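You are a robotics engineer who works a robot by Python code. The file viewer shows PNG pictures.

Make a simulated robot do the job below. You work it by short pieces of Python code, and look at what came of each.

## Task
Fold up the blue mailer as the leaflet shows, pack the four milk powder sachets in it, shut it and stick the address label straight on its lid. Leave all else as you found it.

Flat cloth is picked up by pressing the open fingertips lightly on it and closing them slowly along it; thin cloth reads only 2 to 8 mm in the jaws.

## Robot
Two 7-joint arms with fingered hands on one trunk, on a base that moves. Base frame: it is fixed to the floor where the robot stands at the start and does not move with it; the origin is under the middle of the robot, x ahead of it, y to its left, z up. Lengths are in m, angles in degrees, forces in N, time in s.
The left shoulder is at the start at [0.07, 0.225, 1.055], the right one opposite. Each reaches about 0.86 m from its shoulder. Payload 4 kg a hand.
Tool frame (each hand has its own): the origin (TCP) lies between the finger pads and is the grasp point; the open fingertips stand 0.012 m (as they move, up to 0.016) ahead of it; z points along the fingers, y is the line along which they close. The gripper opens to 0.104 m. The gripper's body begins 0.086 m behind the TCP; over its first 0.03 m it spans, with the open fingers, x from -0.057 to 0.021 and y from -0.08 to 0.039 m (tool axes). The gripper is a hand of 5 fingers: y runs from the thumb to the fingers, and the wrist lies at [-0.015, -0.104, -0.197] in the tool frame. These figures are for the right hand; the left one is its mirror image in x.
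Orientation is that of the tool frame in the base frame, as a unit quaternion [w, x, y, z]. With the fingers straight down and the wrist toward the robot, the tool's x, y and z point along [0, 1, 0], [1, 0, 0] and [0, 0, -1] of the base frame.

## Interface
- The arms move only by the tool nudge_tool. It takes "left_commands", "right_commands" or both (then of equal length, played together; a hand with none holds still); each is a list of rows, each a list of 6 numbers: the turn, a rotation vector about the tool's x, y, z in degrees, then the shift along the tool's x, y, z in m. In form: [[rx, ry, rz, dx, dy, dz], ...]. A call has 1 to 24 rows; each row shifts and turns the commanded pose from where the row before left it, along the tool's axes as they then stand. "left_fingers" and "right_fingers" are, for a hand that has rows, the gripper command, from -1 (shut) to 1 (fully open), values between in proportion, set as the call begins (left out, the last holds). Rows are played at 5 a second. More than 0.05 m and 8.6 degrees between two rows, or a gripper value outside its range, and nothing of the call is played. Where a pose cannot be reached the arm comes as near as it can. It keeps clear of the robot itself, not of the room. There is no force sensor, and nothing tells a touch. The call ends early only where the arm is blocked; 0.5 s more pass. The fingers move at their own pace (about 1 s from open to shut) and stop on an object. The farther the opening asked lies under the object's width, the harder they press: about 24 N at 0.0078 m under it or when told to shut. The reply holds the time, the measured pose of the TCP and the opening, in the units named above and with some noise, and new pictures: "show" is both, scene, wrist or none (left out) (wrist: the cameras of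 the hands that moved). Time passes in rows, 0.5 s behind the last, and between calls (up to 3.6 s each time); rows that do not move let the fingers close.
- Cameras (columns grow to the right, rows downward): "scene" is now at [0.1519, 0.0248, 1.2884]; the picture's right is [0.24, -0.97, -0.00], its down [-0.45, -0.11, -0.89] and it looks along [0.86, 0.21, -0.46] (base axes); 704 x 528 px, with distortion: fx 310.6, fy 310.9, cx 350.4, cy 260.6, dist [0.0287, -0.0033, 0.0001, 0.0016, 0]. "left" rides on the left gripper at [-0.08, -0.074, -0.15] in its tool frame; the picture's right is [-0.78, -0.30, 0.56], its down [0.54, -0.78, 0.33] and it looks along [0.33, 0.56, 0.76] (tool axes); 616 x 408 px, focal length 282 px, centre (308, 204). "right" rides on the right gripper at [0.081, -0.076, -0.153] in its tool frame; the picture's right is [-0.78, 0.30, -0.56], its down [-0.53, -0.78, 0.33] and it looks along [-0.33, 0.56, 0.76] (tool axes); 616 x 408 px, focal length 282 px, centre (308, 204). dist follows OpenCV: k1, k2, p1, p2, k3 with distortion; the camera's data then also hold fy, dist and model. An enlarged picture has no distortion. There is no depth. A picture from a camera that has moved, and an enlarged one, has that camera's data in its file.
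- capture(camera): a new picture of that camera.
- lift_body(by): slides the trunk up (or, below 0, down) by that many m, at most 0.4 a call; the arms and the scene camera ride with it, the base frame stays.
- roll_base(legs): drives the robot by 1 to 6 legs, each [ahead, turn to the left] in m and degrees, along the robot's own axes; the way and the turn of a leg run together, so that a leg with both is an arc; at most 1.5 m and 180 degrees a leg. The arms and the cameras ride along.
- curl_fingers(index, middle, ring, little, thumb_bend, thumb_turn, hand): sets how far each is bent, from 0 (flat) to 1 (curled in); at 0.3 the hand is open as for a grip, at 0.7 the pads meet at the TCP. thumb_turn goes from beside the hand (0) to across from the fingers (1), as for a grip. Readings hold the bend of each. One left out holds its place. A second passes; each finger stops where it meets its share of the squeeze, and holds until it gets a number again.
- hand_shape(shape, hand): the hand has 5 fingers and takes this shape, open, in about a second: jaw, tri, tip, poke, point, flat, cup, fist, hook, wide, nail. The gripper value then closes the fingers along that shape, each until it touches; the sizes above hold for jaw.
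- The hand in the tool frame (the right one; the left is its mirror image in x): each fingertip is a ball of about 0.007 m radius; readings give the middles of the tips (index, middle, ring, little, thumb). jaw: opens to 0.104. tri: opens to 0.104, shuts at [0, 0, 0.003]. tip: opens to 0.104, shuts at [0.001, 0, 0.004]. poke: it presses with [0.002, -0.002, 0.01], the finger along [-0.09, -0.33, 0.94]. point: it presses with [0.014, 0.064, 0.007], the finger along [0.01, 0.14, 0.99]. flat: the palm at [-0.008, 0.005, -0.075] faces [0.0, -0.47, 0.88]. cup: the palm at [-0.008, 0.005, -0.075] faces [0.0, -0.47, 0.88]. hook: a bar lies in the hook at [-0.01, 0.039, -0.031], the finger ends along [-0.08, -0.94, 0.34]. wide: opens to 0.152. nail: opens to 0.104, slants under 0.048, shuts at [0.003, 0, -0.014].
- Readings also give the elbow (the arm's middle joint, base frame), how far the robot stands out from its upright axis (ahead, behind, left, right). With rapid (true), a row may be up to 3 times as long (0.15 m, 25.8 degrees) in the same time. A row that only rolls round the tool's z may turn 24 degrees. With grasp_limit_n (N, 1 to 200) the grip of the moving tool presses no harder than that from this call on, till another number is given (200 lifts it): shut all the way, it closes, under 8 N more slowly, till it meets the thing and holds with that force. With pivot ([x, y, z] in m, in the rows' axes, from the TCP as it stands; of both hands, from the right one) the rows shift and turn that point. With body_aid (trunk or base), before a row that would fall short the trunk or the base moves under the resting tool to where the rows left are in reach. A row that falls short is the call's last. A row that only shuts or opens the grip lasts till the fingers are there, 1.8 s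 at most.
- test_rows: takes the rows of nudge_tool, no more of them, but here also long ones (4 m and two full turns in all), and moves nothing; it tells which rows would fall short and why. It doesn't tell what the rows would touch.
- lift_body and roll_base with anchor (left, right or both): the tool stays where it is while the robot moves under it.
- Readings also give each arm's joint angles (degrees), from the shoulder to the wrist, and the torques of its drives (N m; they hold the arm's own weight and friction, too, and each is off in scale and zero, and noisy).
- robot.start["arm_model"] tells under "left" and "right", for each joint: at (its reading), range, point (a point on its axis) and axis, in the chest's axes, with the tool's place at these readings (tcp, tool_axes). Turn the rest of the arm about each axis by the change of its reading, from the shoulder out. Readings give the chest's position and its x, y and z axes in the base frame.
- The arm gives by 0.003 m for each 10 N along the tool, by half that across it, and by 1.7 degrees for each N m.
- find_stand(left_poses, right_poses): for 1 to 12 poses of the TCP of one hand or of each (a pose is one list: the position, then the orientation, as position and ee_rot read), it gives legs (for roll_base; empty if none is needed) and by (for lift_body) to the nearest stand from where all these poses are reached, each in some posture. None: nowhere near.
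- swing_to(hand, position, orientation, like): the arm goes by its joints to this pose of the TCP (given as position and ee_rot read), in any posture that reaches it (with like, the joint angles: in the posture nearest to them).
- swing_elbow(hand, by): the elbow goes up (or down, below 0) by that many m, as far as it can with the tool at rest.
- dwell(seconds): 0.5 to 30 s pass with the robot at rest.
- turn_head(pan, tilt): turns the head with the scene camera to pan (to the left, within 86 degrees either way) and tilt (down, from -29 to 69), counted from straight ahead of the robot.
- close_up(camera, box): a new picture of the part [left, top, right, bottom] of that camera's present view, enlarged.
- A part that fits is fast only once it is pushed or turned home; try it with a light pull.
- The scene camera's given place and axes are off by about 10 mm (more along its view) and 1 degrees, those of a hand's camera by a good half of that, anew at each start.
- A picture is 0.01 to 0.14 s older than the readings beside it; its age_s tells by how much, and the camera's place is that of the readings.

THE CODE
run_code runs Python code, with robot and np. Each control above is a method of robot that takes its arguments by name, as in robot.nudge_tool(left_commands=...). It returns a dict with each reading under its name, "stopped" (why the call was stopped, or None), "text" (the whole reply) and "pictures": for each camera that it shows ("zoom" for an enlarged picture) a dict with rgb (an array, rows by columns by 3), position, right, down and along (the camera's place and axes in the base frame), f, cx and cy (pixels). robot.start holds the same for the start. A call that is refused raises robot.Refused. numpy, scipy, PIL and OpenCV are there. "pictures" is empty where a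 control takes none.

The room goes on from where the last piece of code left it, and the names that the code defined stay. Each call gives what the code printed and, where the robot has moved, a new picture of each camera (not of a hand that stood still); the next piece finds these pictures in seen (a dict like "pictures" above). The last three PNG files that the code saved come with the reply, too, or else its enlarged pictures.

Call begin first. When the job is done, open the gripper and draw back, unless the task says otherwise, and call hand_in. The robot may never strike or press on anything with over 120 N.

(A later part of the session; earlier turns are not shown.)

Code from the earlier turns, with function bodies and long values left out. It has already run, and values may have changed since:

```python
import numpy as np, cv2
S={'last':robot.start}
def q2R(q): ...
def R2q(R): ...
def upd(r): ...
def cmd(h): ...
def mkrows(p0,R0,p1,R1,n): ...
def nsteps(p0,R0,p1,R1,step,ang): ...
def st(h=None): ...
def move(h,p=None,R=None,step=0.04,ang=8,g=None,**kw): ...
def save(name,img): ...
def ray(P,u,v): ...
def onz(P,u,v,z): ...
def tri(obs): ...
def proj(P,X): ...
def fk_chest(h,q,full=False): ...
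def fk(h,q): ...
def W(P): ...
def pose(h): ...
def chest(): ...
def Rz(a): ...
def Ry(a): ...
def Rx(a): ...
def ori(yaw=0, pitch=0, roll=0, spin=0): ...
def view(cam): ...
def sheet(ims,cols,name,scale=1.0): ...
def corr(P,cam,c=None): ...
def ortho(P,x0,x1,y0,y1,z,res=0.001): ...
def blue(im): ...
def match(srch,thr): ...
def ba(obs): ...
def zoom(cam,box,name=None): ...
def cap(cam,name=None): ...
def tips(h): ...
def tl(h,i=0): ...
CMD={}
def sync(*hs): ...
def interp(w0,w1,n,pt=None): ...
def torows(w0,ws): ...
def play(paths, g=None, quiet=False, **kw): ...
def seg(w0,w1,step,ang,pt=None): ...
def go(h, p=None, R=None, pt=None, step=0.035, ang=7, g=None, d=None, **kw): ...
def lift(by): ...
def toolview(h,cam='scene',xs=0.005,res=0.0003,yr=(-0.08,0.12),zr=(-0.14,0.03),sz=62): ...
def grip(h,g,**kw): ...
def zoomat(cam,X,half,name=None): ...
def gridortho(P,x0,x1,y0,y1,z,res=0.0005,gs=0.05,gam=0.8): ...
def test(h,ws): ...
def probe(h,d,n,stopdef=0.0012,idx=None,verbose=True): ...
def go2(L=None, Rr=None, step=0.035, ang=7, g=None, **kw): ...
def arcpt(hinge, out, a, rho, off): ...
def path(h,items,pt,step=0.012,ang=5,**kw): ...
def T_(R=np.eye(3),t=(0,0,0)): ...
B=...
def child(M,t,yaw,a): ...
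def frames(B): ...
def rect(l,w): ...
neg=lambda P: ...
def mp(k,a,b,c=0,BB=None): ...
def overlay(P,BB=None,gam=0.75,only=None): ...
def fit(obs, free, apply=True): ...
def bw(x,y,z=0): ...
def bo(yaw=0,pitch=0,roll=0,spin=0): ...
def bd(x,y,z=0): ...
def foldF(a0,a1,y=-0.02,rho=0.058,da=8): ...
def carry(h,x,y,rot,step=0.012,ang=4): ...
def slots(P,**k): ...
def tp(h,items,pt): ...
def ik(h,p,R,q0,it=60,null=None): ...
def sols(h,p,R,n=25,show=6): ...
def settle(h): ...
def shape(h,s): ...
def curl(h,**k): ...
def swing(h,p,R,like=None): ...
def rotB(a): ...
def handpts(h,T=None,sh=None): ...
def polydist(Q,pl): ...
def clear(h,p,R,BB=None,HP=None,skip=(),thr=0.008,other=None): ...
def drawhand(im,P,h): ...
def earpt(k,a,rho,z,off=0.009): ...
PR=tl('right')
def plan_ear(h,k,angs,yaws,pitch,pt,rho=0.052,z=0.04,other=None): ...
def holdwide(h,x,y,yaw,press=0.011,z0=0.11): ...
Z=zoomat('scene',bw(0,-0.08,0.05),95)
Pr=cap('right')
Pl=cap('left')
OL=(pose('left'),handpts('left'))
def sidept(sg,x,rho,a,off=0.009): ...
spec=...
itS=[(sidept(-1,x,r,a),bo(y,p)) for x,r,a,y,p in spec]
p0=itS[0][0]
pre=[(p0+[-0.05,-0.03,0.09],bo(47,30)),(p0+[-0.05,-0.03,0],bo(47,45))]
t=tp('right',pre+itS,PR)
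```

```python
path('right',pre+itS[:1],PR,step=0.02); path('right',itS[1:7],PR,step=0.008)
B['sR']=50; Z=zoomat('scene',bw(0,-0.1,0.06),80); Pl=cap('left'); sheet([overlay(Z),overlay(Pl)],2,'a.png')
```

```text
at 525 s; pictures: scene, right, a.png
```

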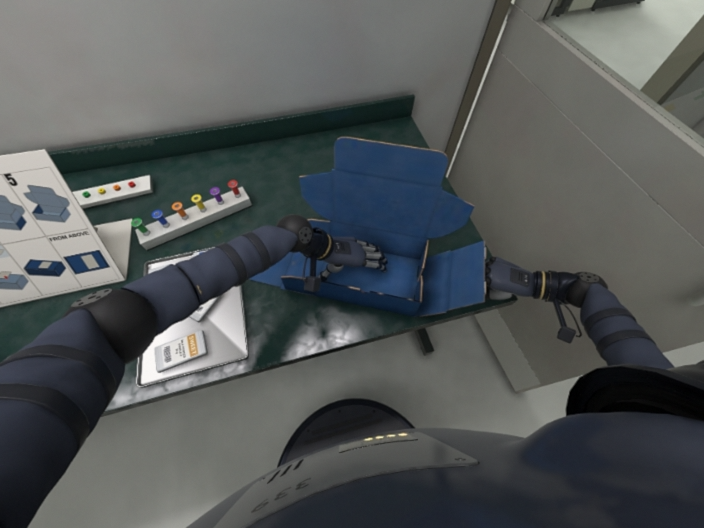

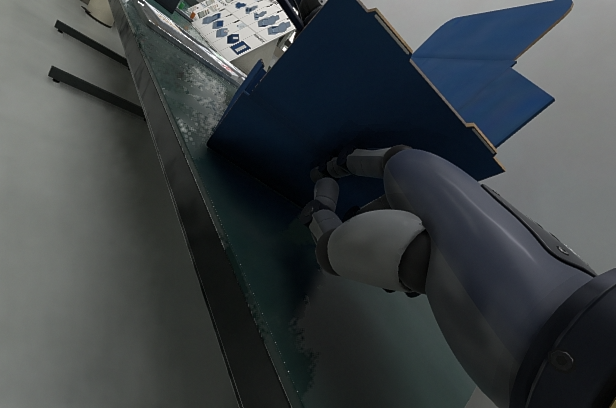

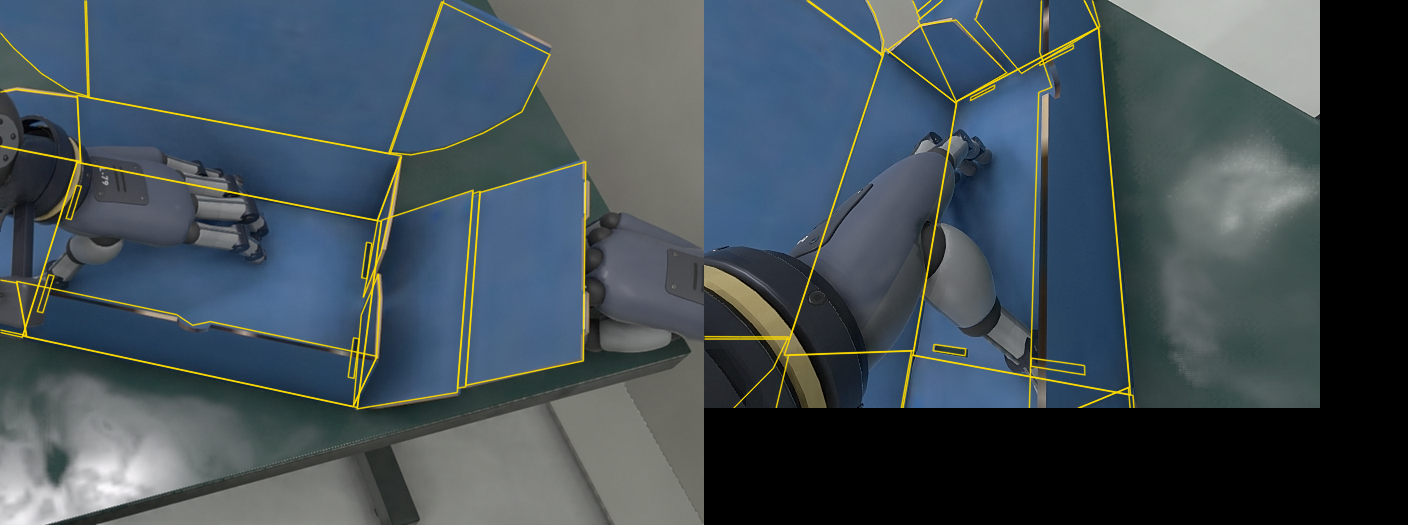

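```python
B['F']=90.5
path('right',itS[7:],PR,step=0.006); robot.dwell(seconds=2)
B['sR']=90; Z=zoomat('scene',bw(0,-0.1,0.06),80); Pl=cap('left'); ims=[overlay(Z),overlay(Pl)]
path('right',itS[-2:5:-1],PR,step=0.012); go('right',d=bd(0,-0.02,0)); robot.dwell(seconds=1)
B['sR']=58; Z=zoomat('scene',bw(0,-0.1,0.06),80); Pl=cap('left'); sheet(ims+[overlay(Z),overlay(Pl)],2,'a.png')
```

```text
at 533 s; pictures: scene, right, a.png
```

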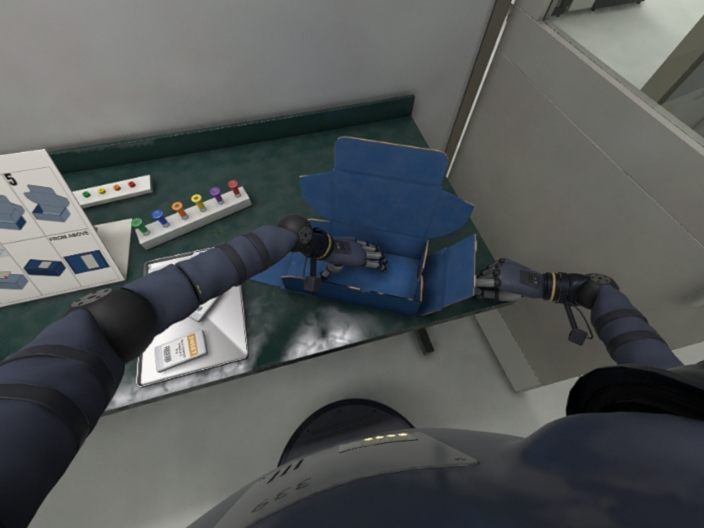

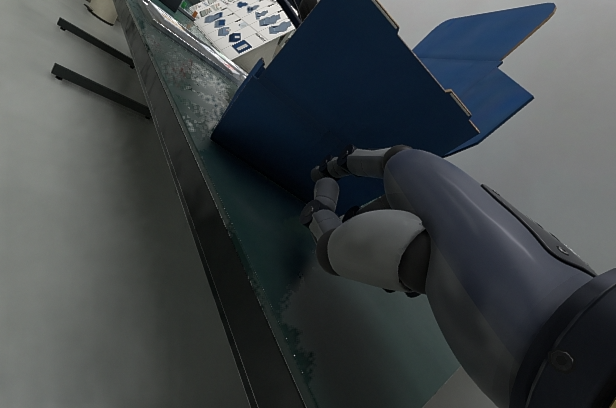

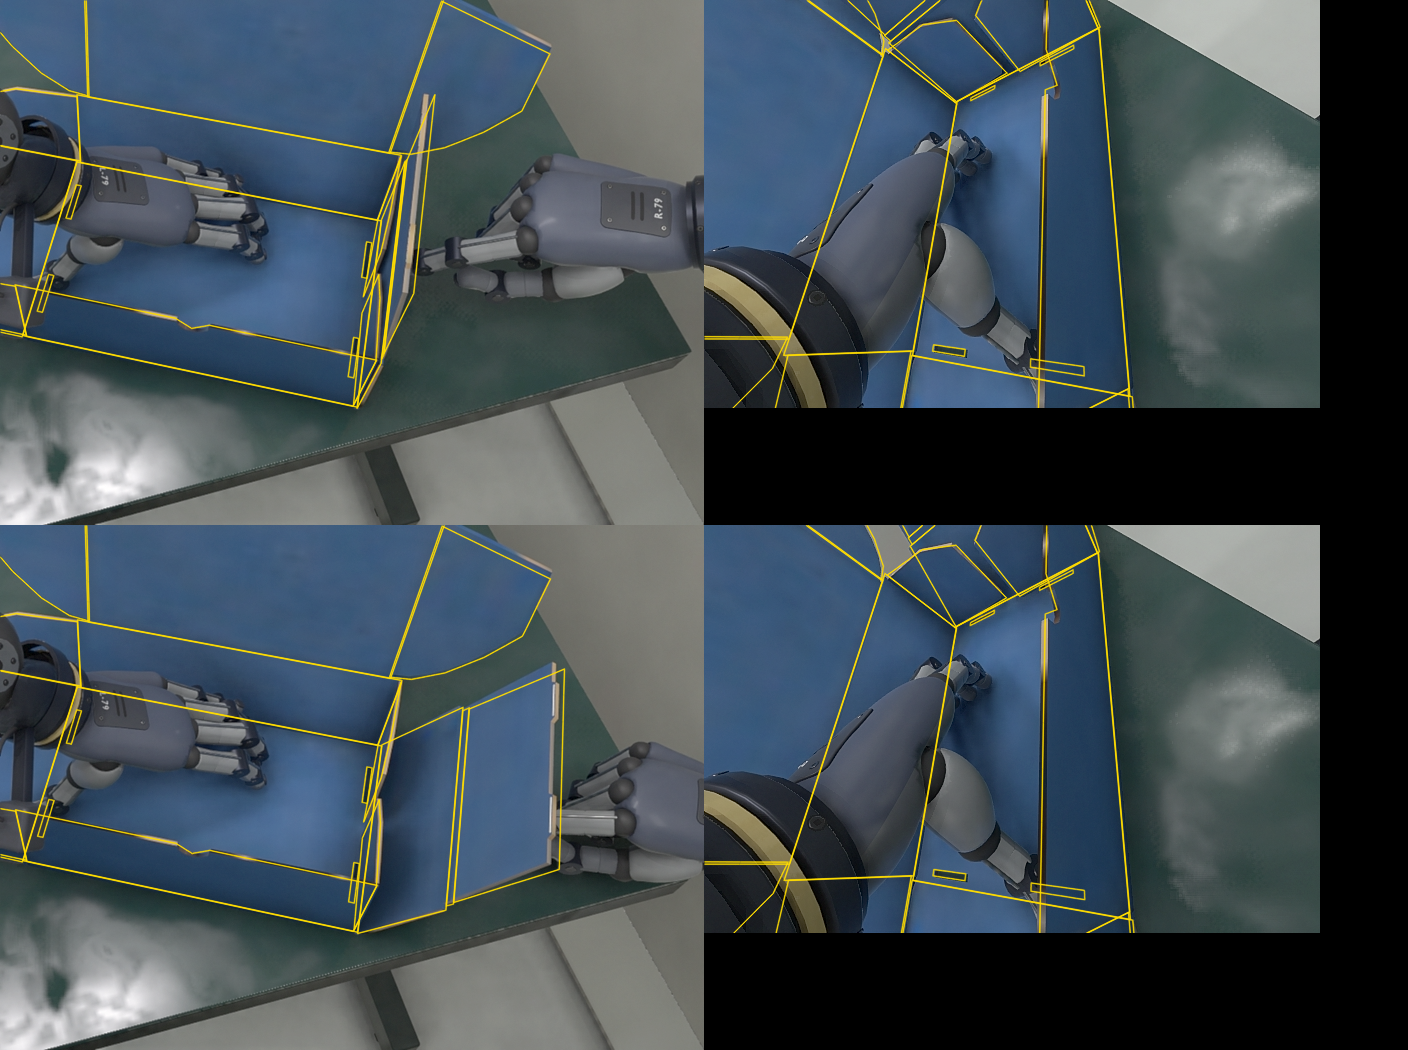

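```python
B['sR']=60
go('right',d=bd(0,-0.05,0.06)); shape('right','jaw'); grip('right',0.1); settle('right'); print(S['last']['right_fingertips'])
def rolltip(b,d=0.05,off=0.009,a=90):
    b=np.radians(b); P1=np.array([0,0.0815])+0.006*np.array([-np.sin(b/2),np.cos(b/2)])
    q=P1+d*np.array([-np.sin(b),np.cos(b)])+off*np.array([np.cos(b),np.sin(b)]); t=np.radians(90-a)
    return np.array([0.121+q[0]*np.cos(t)+q[1]*np.sin(t),-q[0]*np.sin(t)+q[1]*np.cos(t)])
def jawpose(sg,tip,pitch,dist,x=-0.012):
    R=bo(-sg*90,pitch); p=bw(x,sg*tip[0],tip[1])-R@np.array([0,dist/2,0.0035]); return p,R
def jawT(h,dist):
    m=1 if h=='right' else -1; y=dist/2
    return np.array([[0.006*m,y,0.0035],[-0.011*m,y,0.004],[-0.028*m,y+0.001,0],[-0.043*m,y+0.001,-0.014],[0,-y,0.003]])
def rollspec():
    sp=[(56,0,36),(64,0,33),(73,0,30),(82,0,28),(90,0,26),(90,15,26),(90,30,26),(90,45,27),(90,60,28),(90,75,28),(90,90,26),(90,101,21),(90,112,16)]
    return sp
HJ=handpts('right',jawT('right',0.071)); wsR=[]
for a,b,pit in rollspec():
    p,R=jawpose(-1,rolltip(b,a=a),pit,0.071); wsR.append((p,R)); th_=Rz(-B['rot'])@(p+R@[0,-0.0355,0.003]-bw(0,0))
    print(a,b,'thumb',th_,clear('right',p,R,dict(B,sR=max(a,60),rR=b/2,iR=b/2),HJ,skip=['i3','m3','r3'],other=OL,thr=0.004))
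print(test('right',[(wsR[0][0]+bd(0,-0.03,0),wsR[0][1])]+wsR)[:200])
```

```text
[[0.0063, 0.0359, 0.0032], [-0.0108, 0.0348, 0.0038], [-0.0269, 0.0359, -0.0001], [-0.0433, 0.038, -0.0117], [0.0, -0.037, 0.003]]
56 0 thumb [-0.012  -0.2631  0.0676] ['iR-m2 -5']
64 0 thumb [-0.012  -0.2492  0.0814] ['iR-r2 -9']
73 0 thumb [-0.012  -0.2315  0.0938] ['iR-m2 -8']
82 0 thumb [-0.012 -0.212  0.102] ['iR-m2 -8']
90 0 thumb [-0.012  -0.194   0.1068] ['iR-m2 -7']
90 15 thumb [-0.012  -0.18    0.1074] ['iR-m2 -2']
90 30 thumb [-0.012  -0.1663  0.1044] ['iR-m2 2']
90 45 thumb [-0.012  -0.1532  0.097 ] []
90 60 thumb [-0.012  -0.1421  0.0866] []
90 75 thumb [-0.012  -0.1343  0.075 ] []
90 90 thumb [-0.012  -0.1308  0.0641] ['sR-t3 1']
90 101 thumb [-0.012  -0.132   0.0596] ['sR-t3 2']
90 112 thumb [-0.012  -0.1347  0.0554] []
every row is in reach
right fingertips at the last pose, as now bent (base frame): [[0.697, -0.425, 0.857], [0.714, -0.429, 0.857], [0.729, -0.434, 0.861], [0.744, -0.439, 0.873], [0.684, -0.493, 0.83
at 539 s; pictures: scene, right
```

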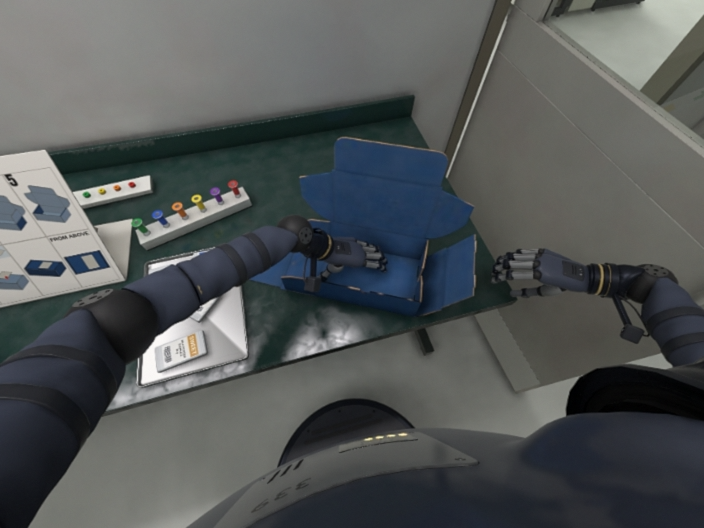

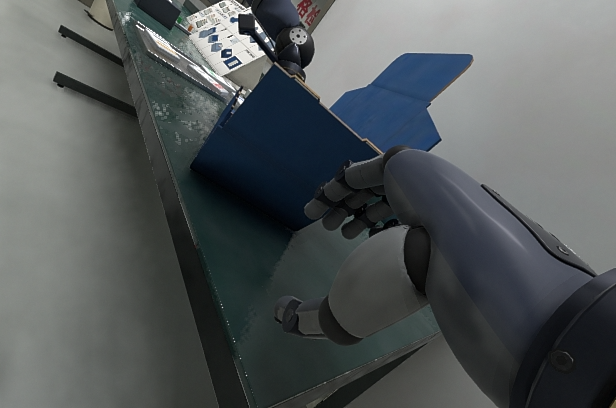

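```python
def rollspec():
    return [(54,0,48),(63,0,46),(72,0,43),(81,0,40),(90,0,37),(90,15,34),(90,30,31),(90,45,29),(90,60,28),(90,75,28),(90,90,26),(90,101,21),(90,112,15)]
wsR=[jawpose(-1,rolltip(b,a=a),pit,0.072) for a,b,pit in rollspec()]
t=test('right',[(wsR[0][0]+bd(0,-0.03,0),wsR[0][1])]+wsR); print(t[:200])
Z0=np.zeros(3)
if t.startswith('every'):
    go('right',wsR[0][0]+bd(0,-0.025,0),wsR[0][1]); path('right',wsR[:9],Z0,step=0.007)
    B.update(sR=90,rR=30,iR=30); Z=zoomat('scene',bw(0,-0.1,0.06),70); Pl=cap('left'); Pr=cap('right'); sheet([overlay(Z),overlay(Pl),overlay(Pr)],2,'a.png')
```

```text
every row is in reach
right fingertips at the last pose, as now bent (base frame): [[0.697, -0.425, 0.857], [0.713, -0.43, 0.857], [0.729, -0.434, 0.861], [0.744, -0.439, 0.873], [0.684, -0.494, 0.839
at 546 s; pictures: scene, right, a.png
```

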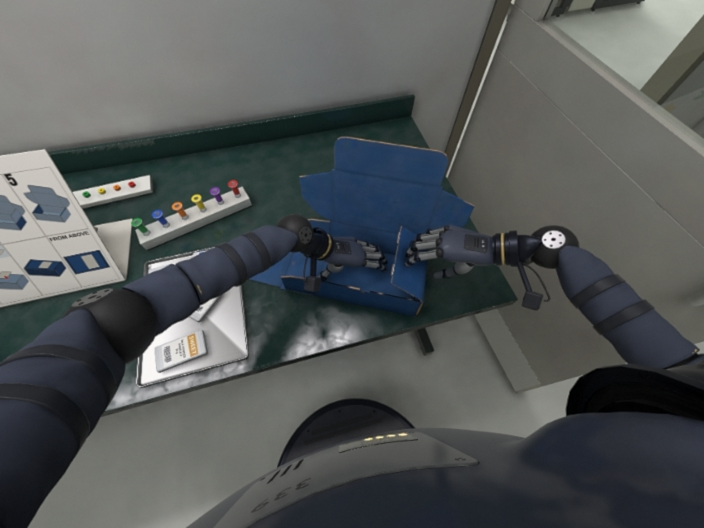

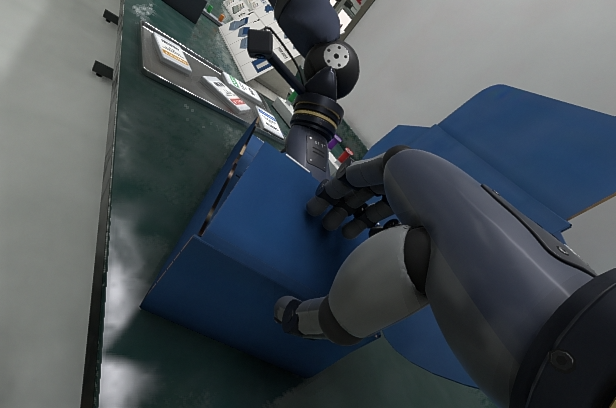

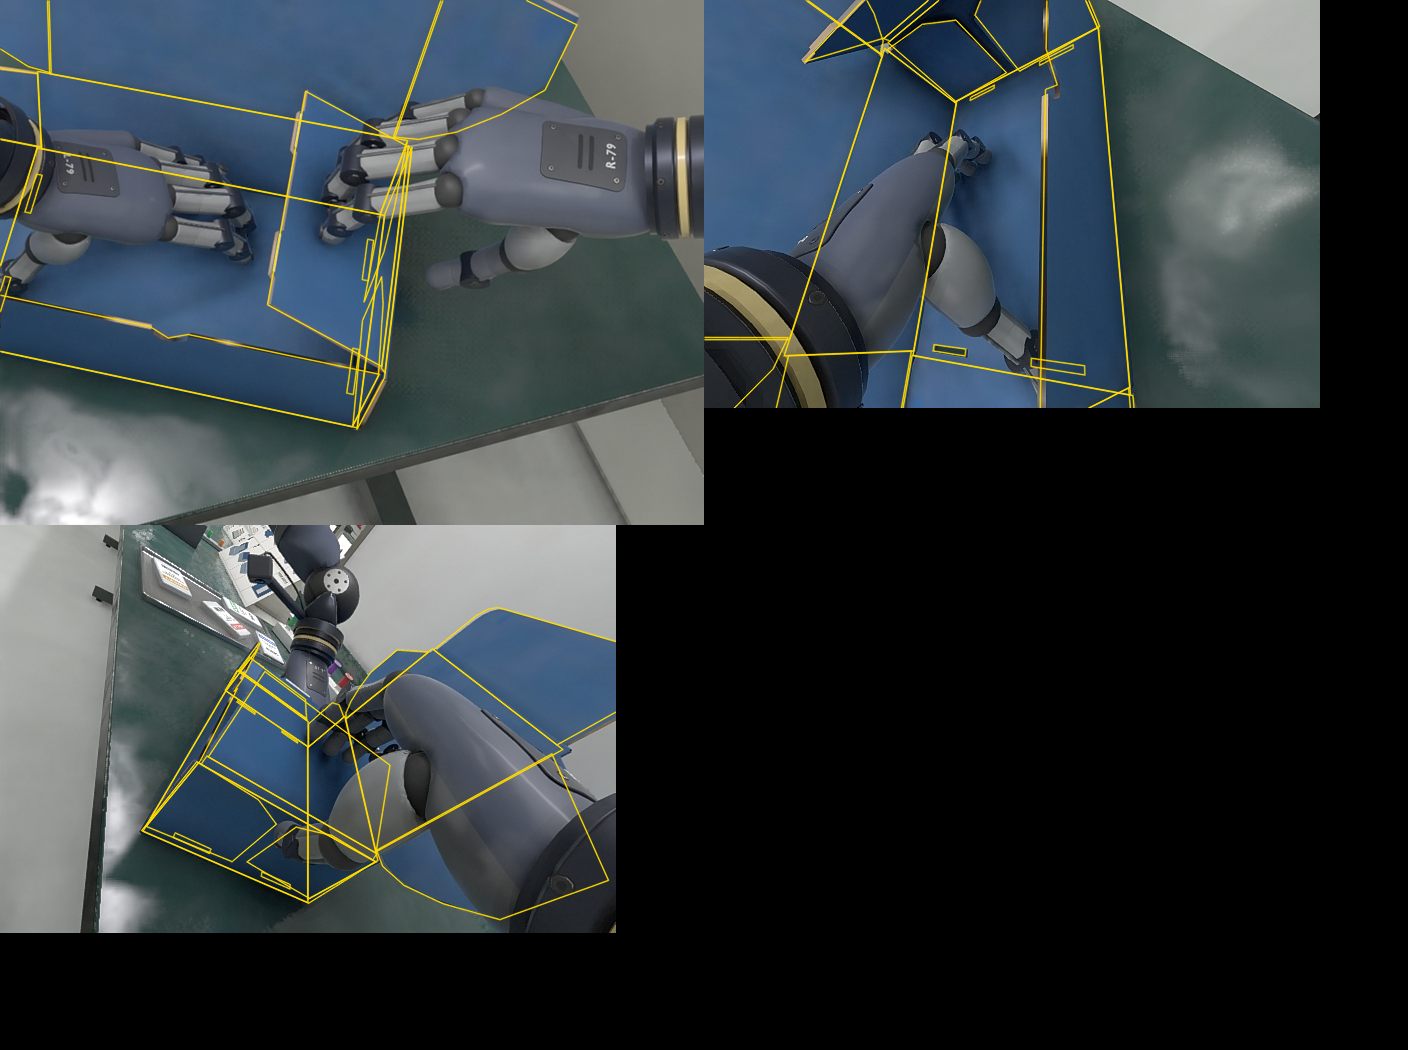

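```python
path('right',wsR[9:],Z0,step=0.005); print(pose('right')[0]-CMD['right'][0],S['last']['right_fingertips'])
B.update(sR=90,rR=56,iR=56); Z=zoomat('scene',bw(0,-0.1,0.06),60); Pl=cap('left'); Pr=cap('right'); sheet([overlay(Z),Z['rgb'],overlay(Pl),overlay(Pr)],2,'a.png')
```

```text
[0.0006 0.001  0.002 ] [[0.0064, 0.0362, 0.0041], [-0.0112, 0.0365, 0.0032], [-0.0269, 0.0359, -0.0001], [-0.0433, 0.038, -0.0117], [0.0, -0.037, 0.003]]
at 548 s; pictures: scene, right, a.png
```

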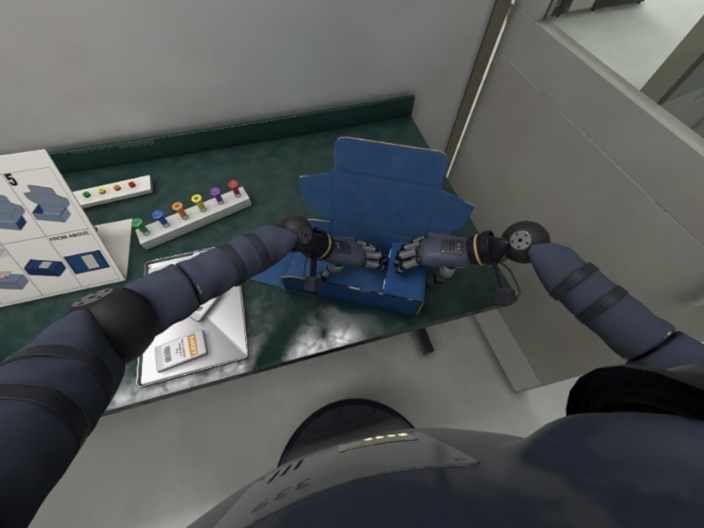

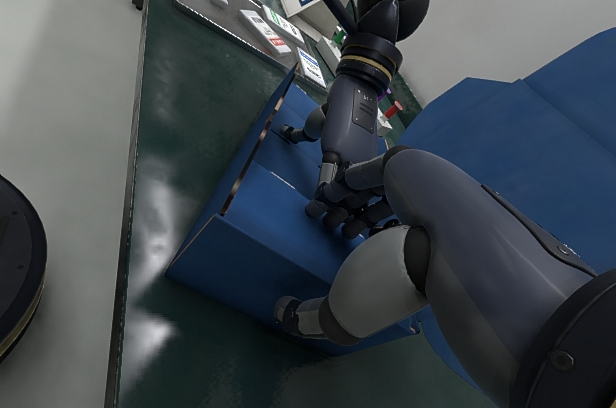

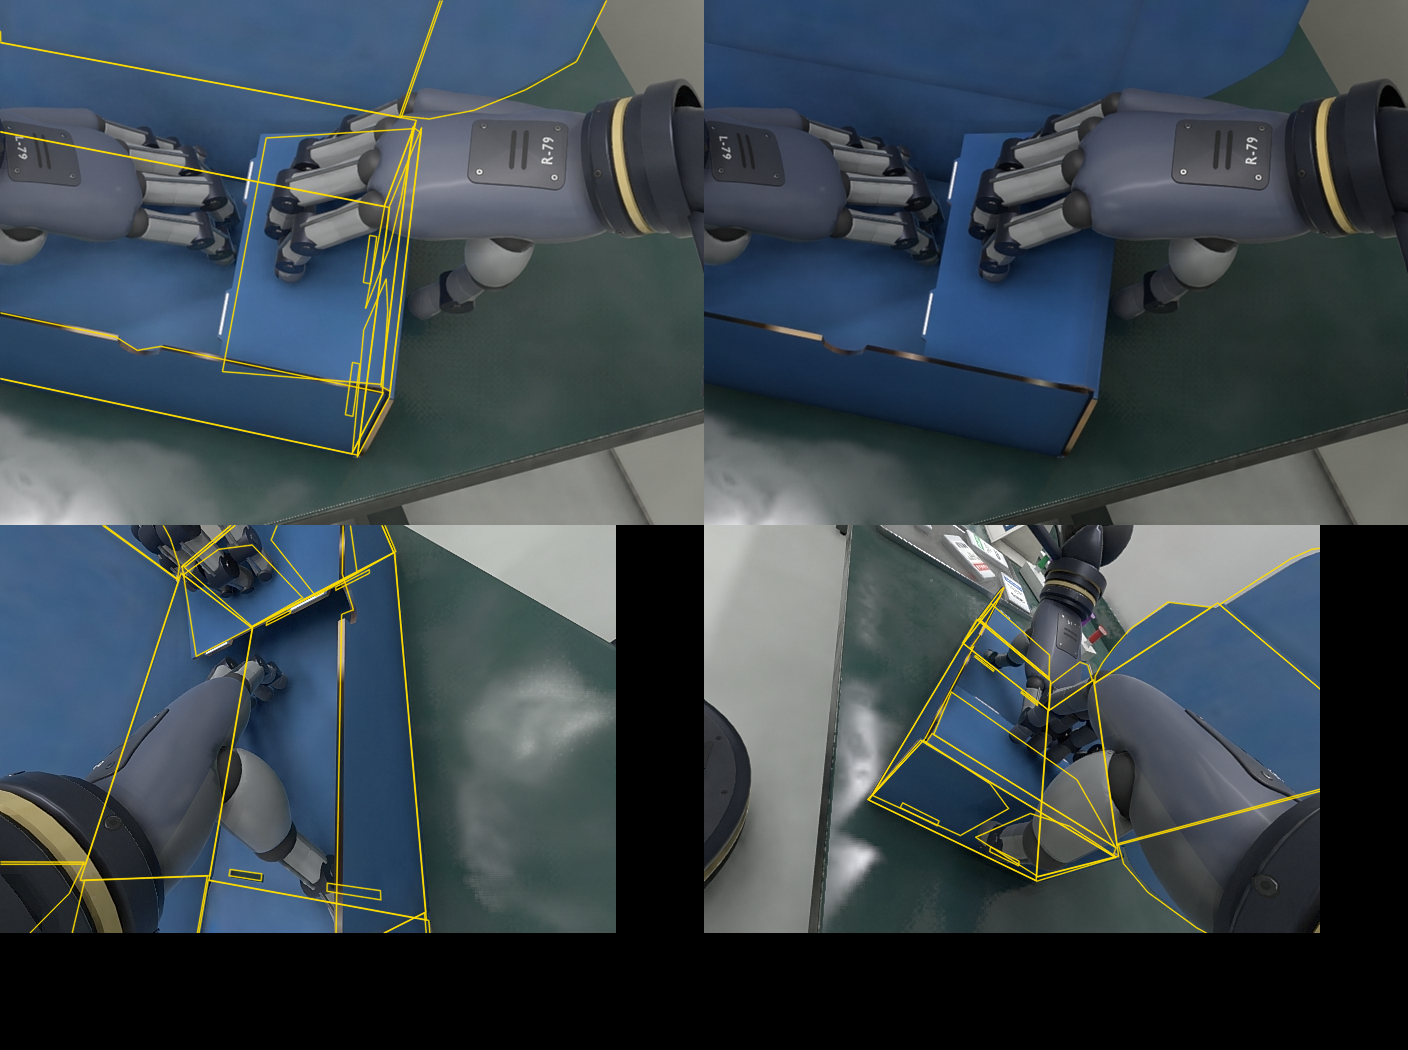

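```python
def rollclose(h,sg,steps,x=-0.012,lim=15):
    for b,pit,d in steps:
        tip=rolltip(b,d=d); dist=(0.1318-tip[0])/np.cos(np.radians(pit)); p,R=jawpose(sg,tip,pit,dist,x)
        go(h,p,R,step=0.005,quiet=True); grip(h,float(max(-1,(dist-0.0145)/0.052-1)),quiet=True,grasp_limit_n=lim)
        T=(tips(h)-bw(0,0))@Rz(B['rot']); print(b,'dist %.4f'%dist,'want',tip,'mid',T[1],'thumb',T[4],'w',S['last'][h+'_width'])
rollclose('right',-1,[(122,12,0.05),(132,9,0.051),(141,7,0.052),(150,5,0.053),(158,3,0.054)])
B.update(rR=79,iR=79); Z=zoomat('scene',bw(0,-0.1,0.04),55); Pl=zoomat('left',bw(0,-0.1,0.02),70); sheet([overlay(Z),Z['rgb'],overlay(Pl),Pl['rgb']],2,'a.png')
```

```text
122 dist 0.0646 want [0.0686 0.0655] mid [ 0.0005 -0.0685  0.0678] thumb [-0.0105 -0.1329  0.055 ] w 0.0507
132 dist 0.0610 want [0.0716 0.0565] mid [-0.0027 -0.069   0.0567] thumb [-0.0138 -0.1296  0.0485] w 0.0463
141 dist 0.0566 want [0.0756 0.0488] mid [-0.0005 -0.0762  0.0496] thumb [-0.0114 -0.1303  0.0438] w 0.0405
150 dist 0.0511 want [0.0809 0.0417] mid [-0.0018 -0.0833  0.0408] thumb [-0.0127 -0.1309  0.0376] w 0.0332
158 dist 0.0453 want [0.0865 0.0359] mid [-0.0013 -0.0855  0.0386] thumb [-0.0125 -0.131   0.0369] w 0.0315
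at 557 s; pictures: scene, right, a.png
```

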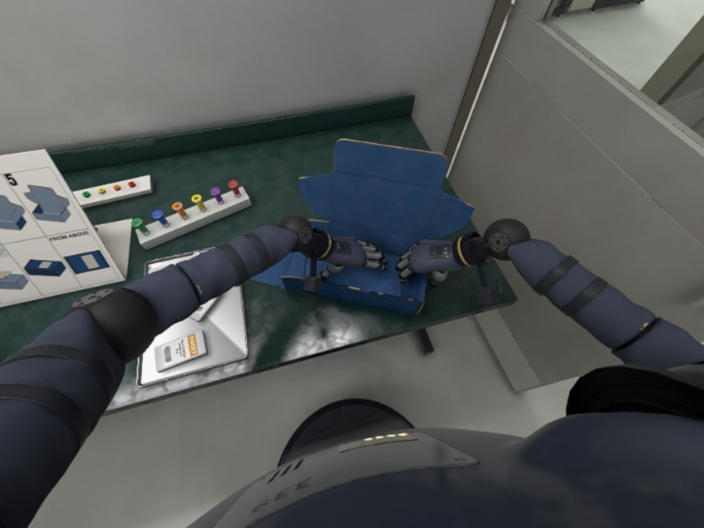

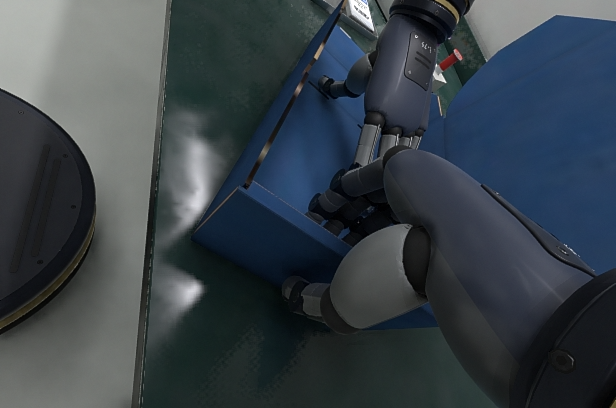

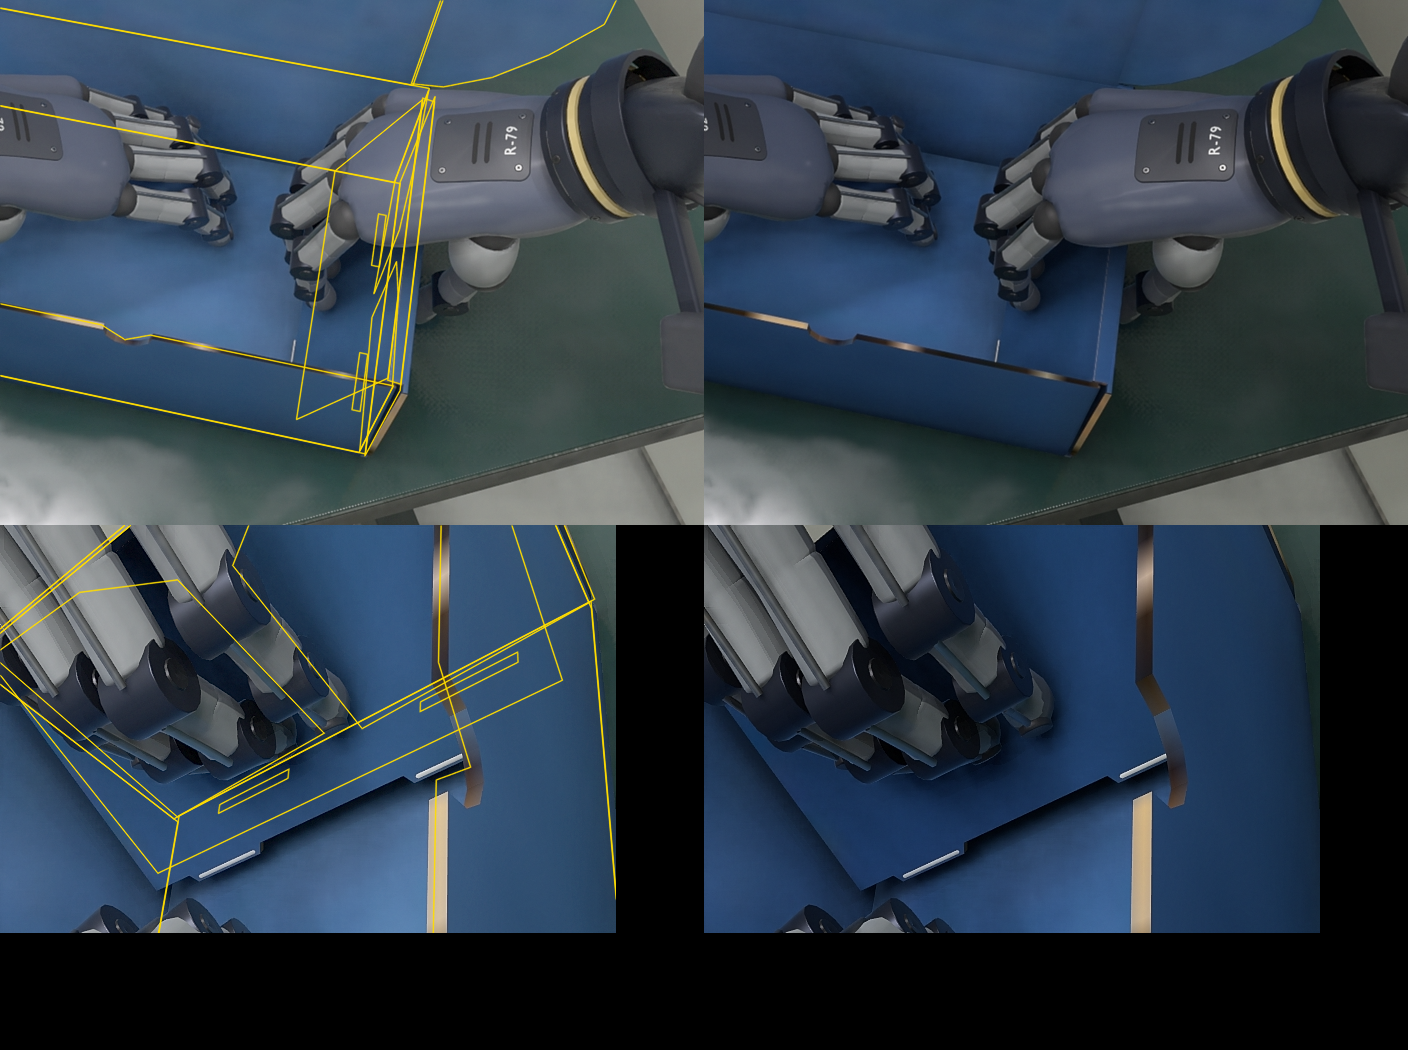

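```python
rollclose('right',-1,[(166,2,0.055),(173,1,0.056),(180,0,0.056)],lim=20)
Pl0=zoomat('left',bw(0,-0.11,0.01),60)
grip('right',-1,grasp_limit_n=20,quiet=True); print(S['last']['right_width'],(tips('right')-bw(0,0))@Rz(B['rot']))
B.update(rR=90,iR=90); Z=zoomat('scene',bw(0,-0.1,0.04),55); Pl=zoomat('left',bw(0,-0.11,0.01),60); sheet([overlay(Z),Z['rgb'],overlay(Pl0,only=[]),overlay(Pl,only=[])],2,'a.png')
```

```text
166 dist 0.0388 want [0.093 0.031] mid [-0.0008 -0.0934  0.0327] thumb [-0.0121 -0.1293  0.0329] w 0.0234
173 dist 0.0326 want [0.0993 0.0274] mid [-0.0008 -0.0961  0.0283] thumb [-0.0134 -0.1284  0.0303] w 0.0208
180 dist 0.0258 want [0.106  0.0255] mid [-0.0003 -0.0999  0.0293] thumb [-0.0117 -0.1273  0.0312] w 0.0187
0.0181 [[-0.018  -0.1005  0.0294]
 [-0.0013 -0.0998  0.0296]
 [ 0.015  -0.0996  0.0319]
 [ 0.0305 -0.1022  0.0447]
 [-0.013  -0.1276  0.0308]]
at 563 s; pictures: scene, right, a.png
```

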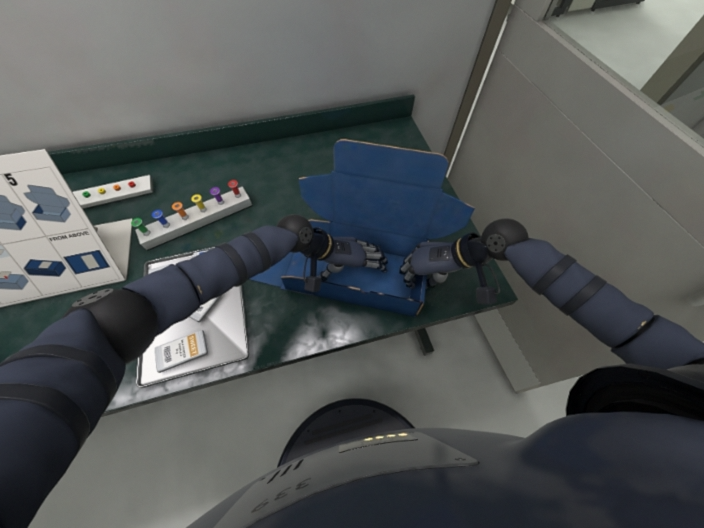

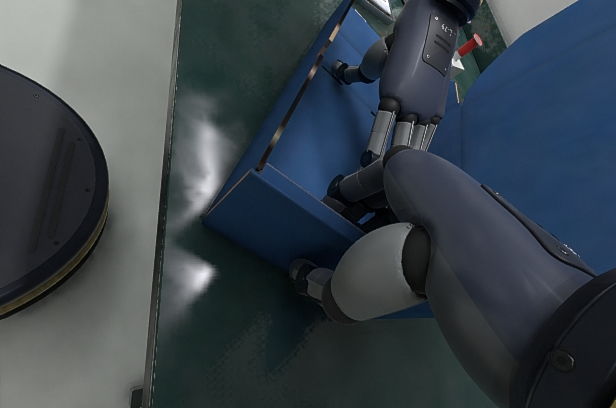

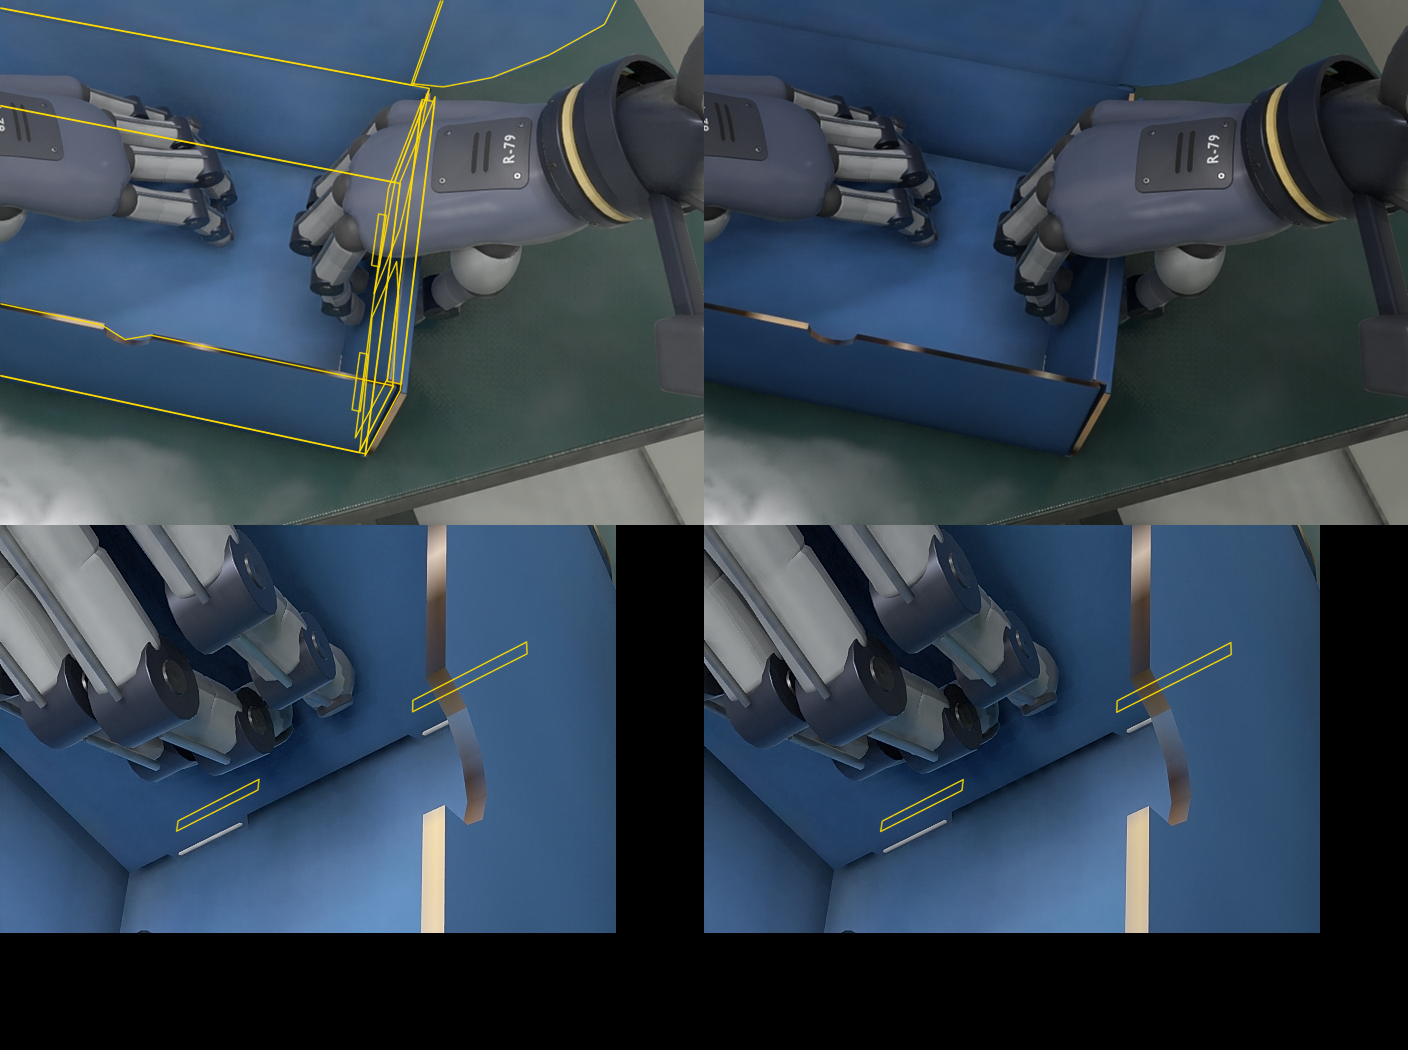

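```python
grip('right',-0.58,quiet=True); print(S['last']['right_width'])
go('right',d=bd(0,0.002,-0.012),step=0.004,quiet=True)
grip('right',-1,grasp_limit_n=40,quiet=True); upd(robot.dwell(seconds=1)); print(S['last']['right_width'],(tips('right')-bw(0,0))@Rz(B['rot']))
Z=zoomat('scene',bw(0,-0.1,0.04),45); Pl=zoomat('left',bw(0,-0.11,0.01),60); sheet([Z['rgb'],overlay(Pl,only=[])],2,'a.png')
```

```text
0.021
0.014 [[-0.0175 -0.1088  0.0153]
 [-0.0012 -0.1081  0.0158]
 [ 0.0148 -0.1065  0.0183]
 [ 0.0306 -0.1072  0.03  ]
 [-0.012  -0.1266  0.0161]]
at 567 s; pictures: scene, right, a.png
```

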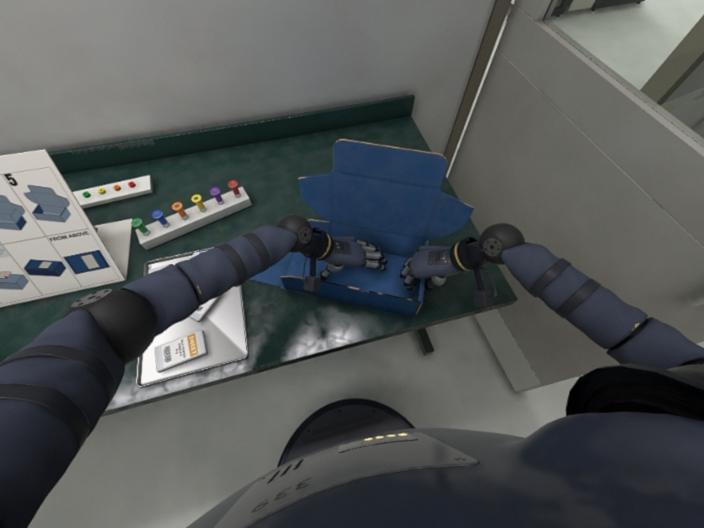

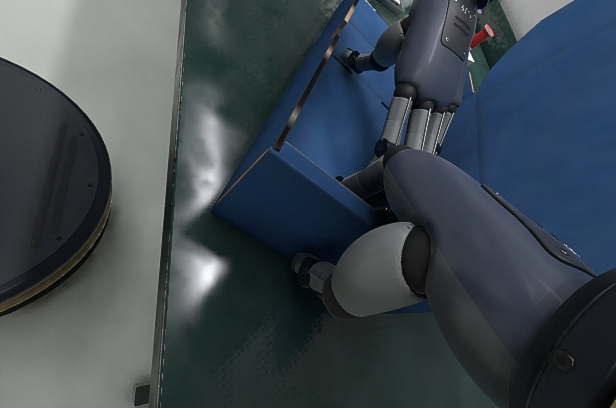

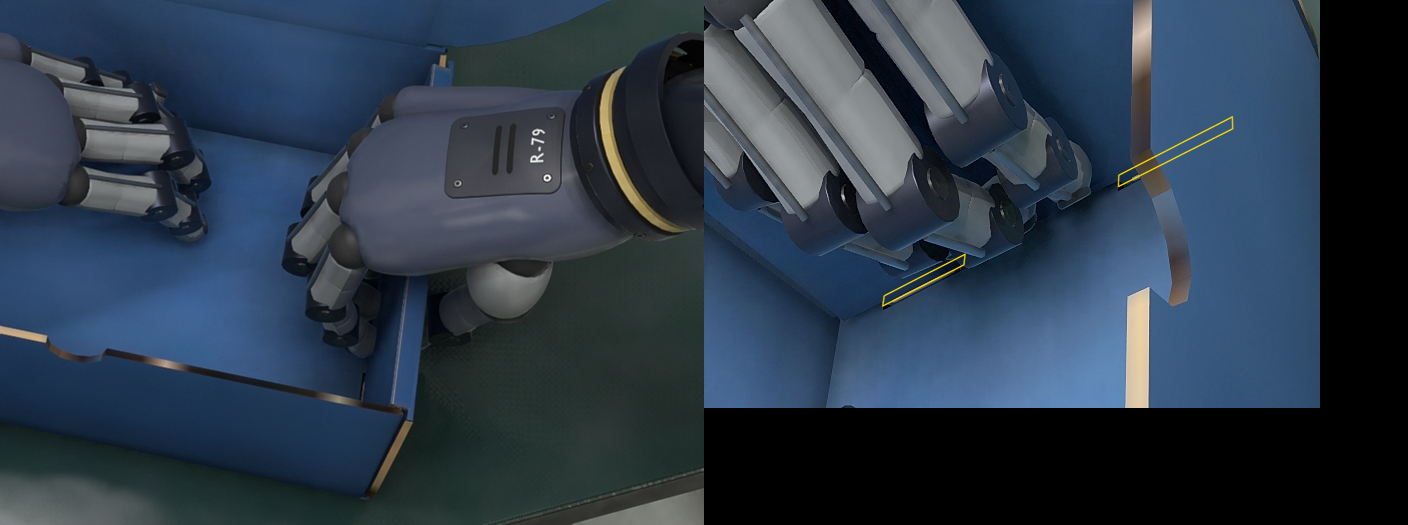

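```python
grip('right',-0.55,quiet=True); grip('right',-0.2,quiet=True); go('right',d=[0,0,0.11],step=0.02); robot.dwell(seconds=1)
Pl=zoomat('left',bw(0,-0.11,0.03),80); Pr=cap('right'); go('right',d=bd(0,-0.10,0.0))
Z=zoomat('scene',bw(0,-0.1,0.04),45); sheet([Z['rgb'],overlay(Z),overlay(Pl,only=[]),overlay(Pr)],2,'a.png')
```

```text
at 573 s; pictures: scene, right, a.png
```

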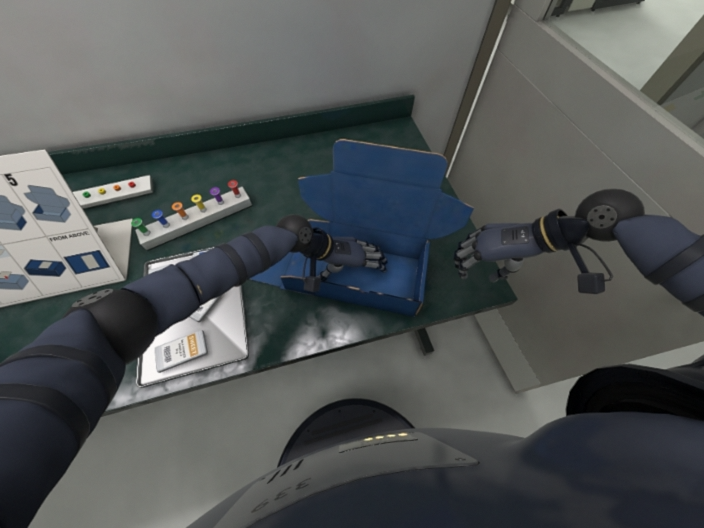

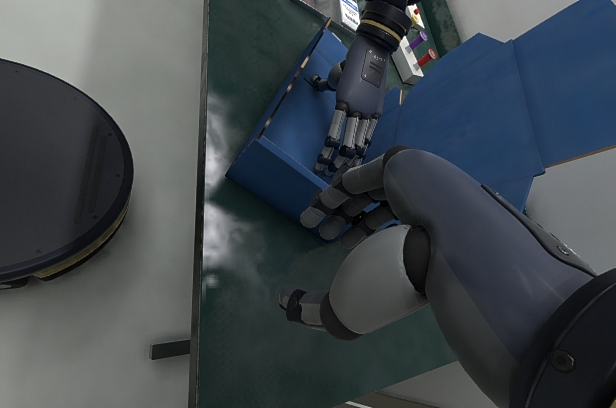

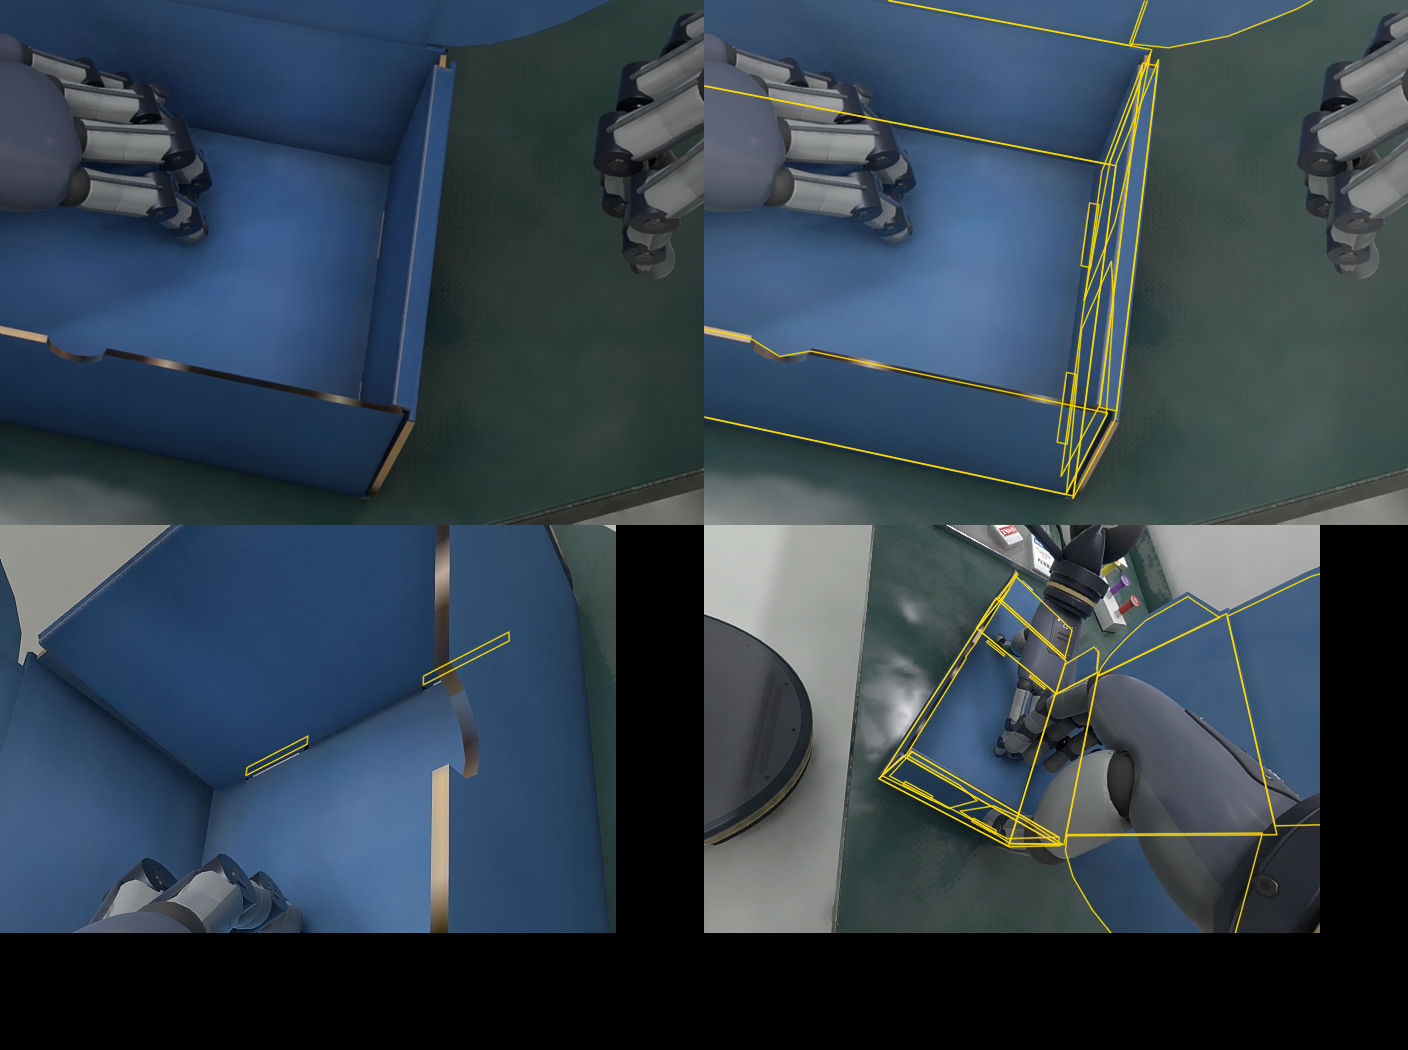

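```python
go('left',d=[0,0,0.02],quiet=True); go('left',d=[0,0,0.12]); go('left',[0.56,-0.18,0.98],ori(-50,5)); shape('left','point')
gp=bw(-0.012,-0.1165,0.05); R=bo(90)
c=np.array([B['x'],B['y'],gp[2]]); e=np.array([0.60,-0.545,gp[2]])+Rz(47)@(gp-c)
t=test('right',[(gp+[0,0,0.09],R),(gp,R),(e,Rz(47)@R)]); print(t[:200])
if t.startswith('every'):
    go('right',gp+[0,0,0.09],R); go('right',gp,R,step=0.02); grip('right',-1,grasp_limit_n=24); print(S['last']['right_width']); go('right',d=[0,0,0.002])
    carry('right',0.60,-0.545,20)
    Z=zoomat('scene',bw(0,0.05,0.04),110); sheet([overlay(Z),Z['rgb']],2,'a.png')
```

```text
every row is in reach
right fingertips at the last pose, as now bent (base frame): [[0.731, -0.493, 0.829], [0.745, -0.484, 0.829], [0.76, -0.475, 0.833], [0.772, -0.466, 0.846], [0.765, -0.538, 0.83]
0.0035
at 589 s; pictures: scene, right, left, a.png
```

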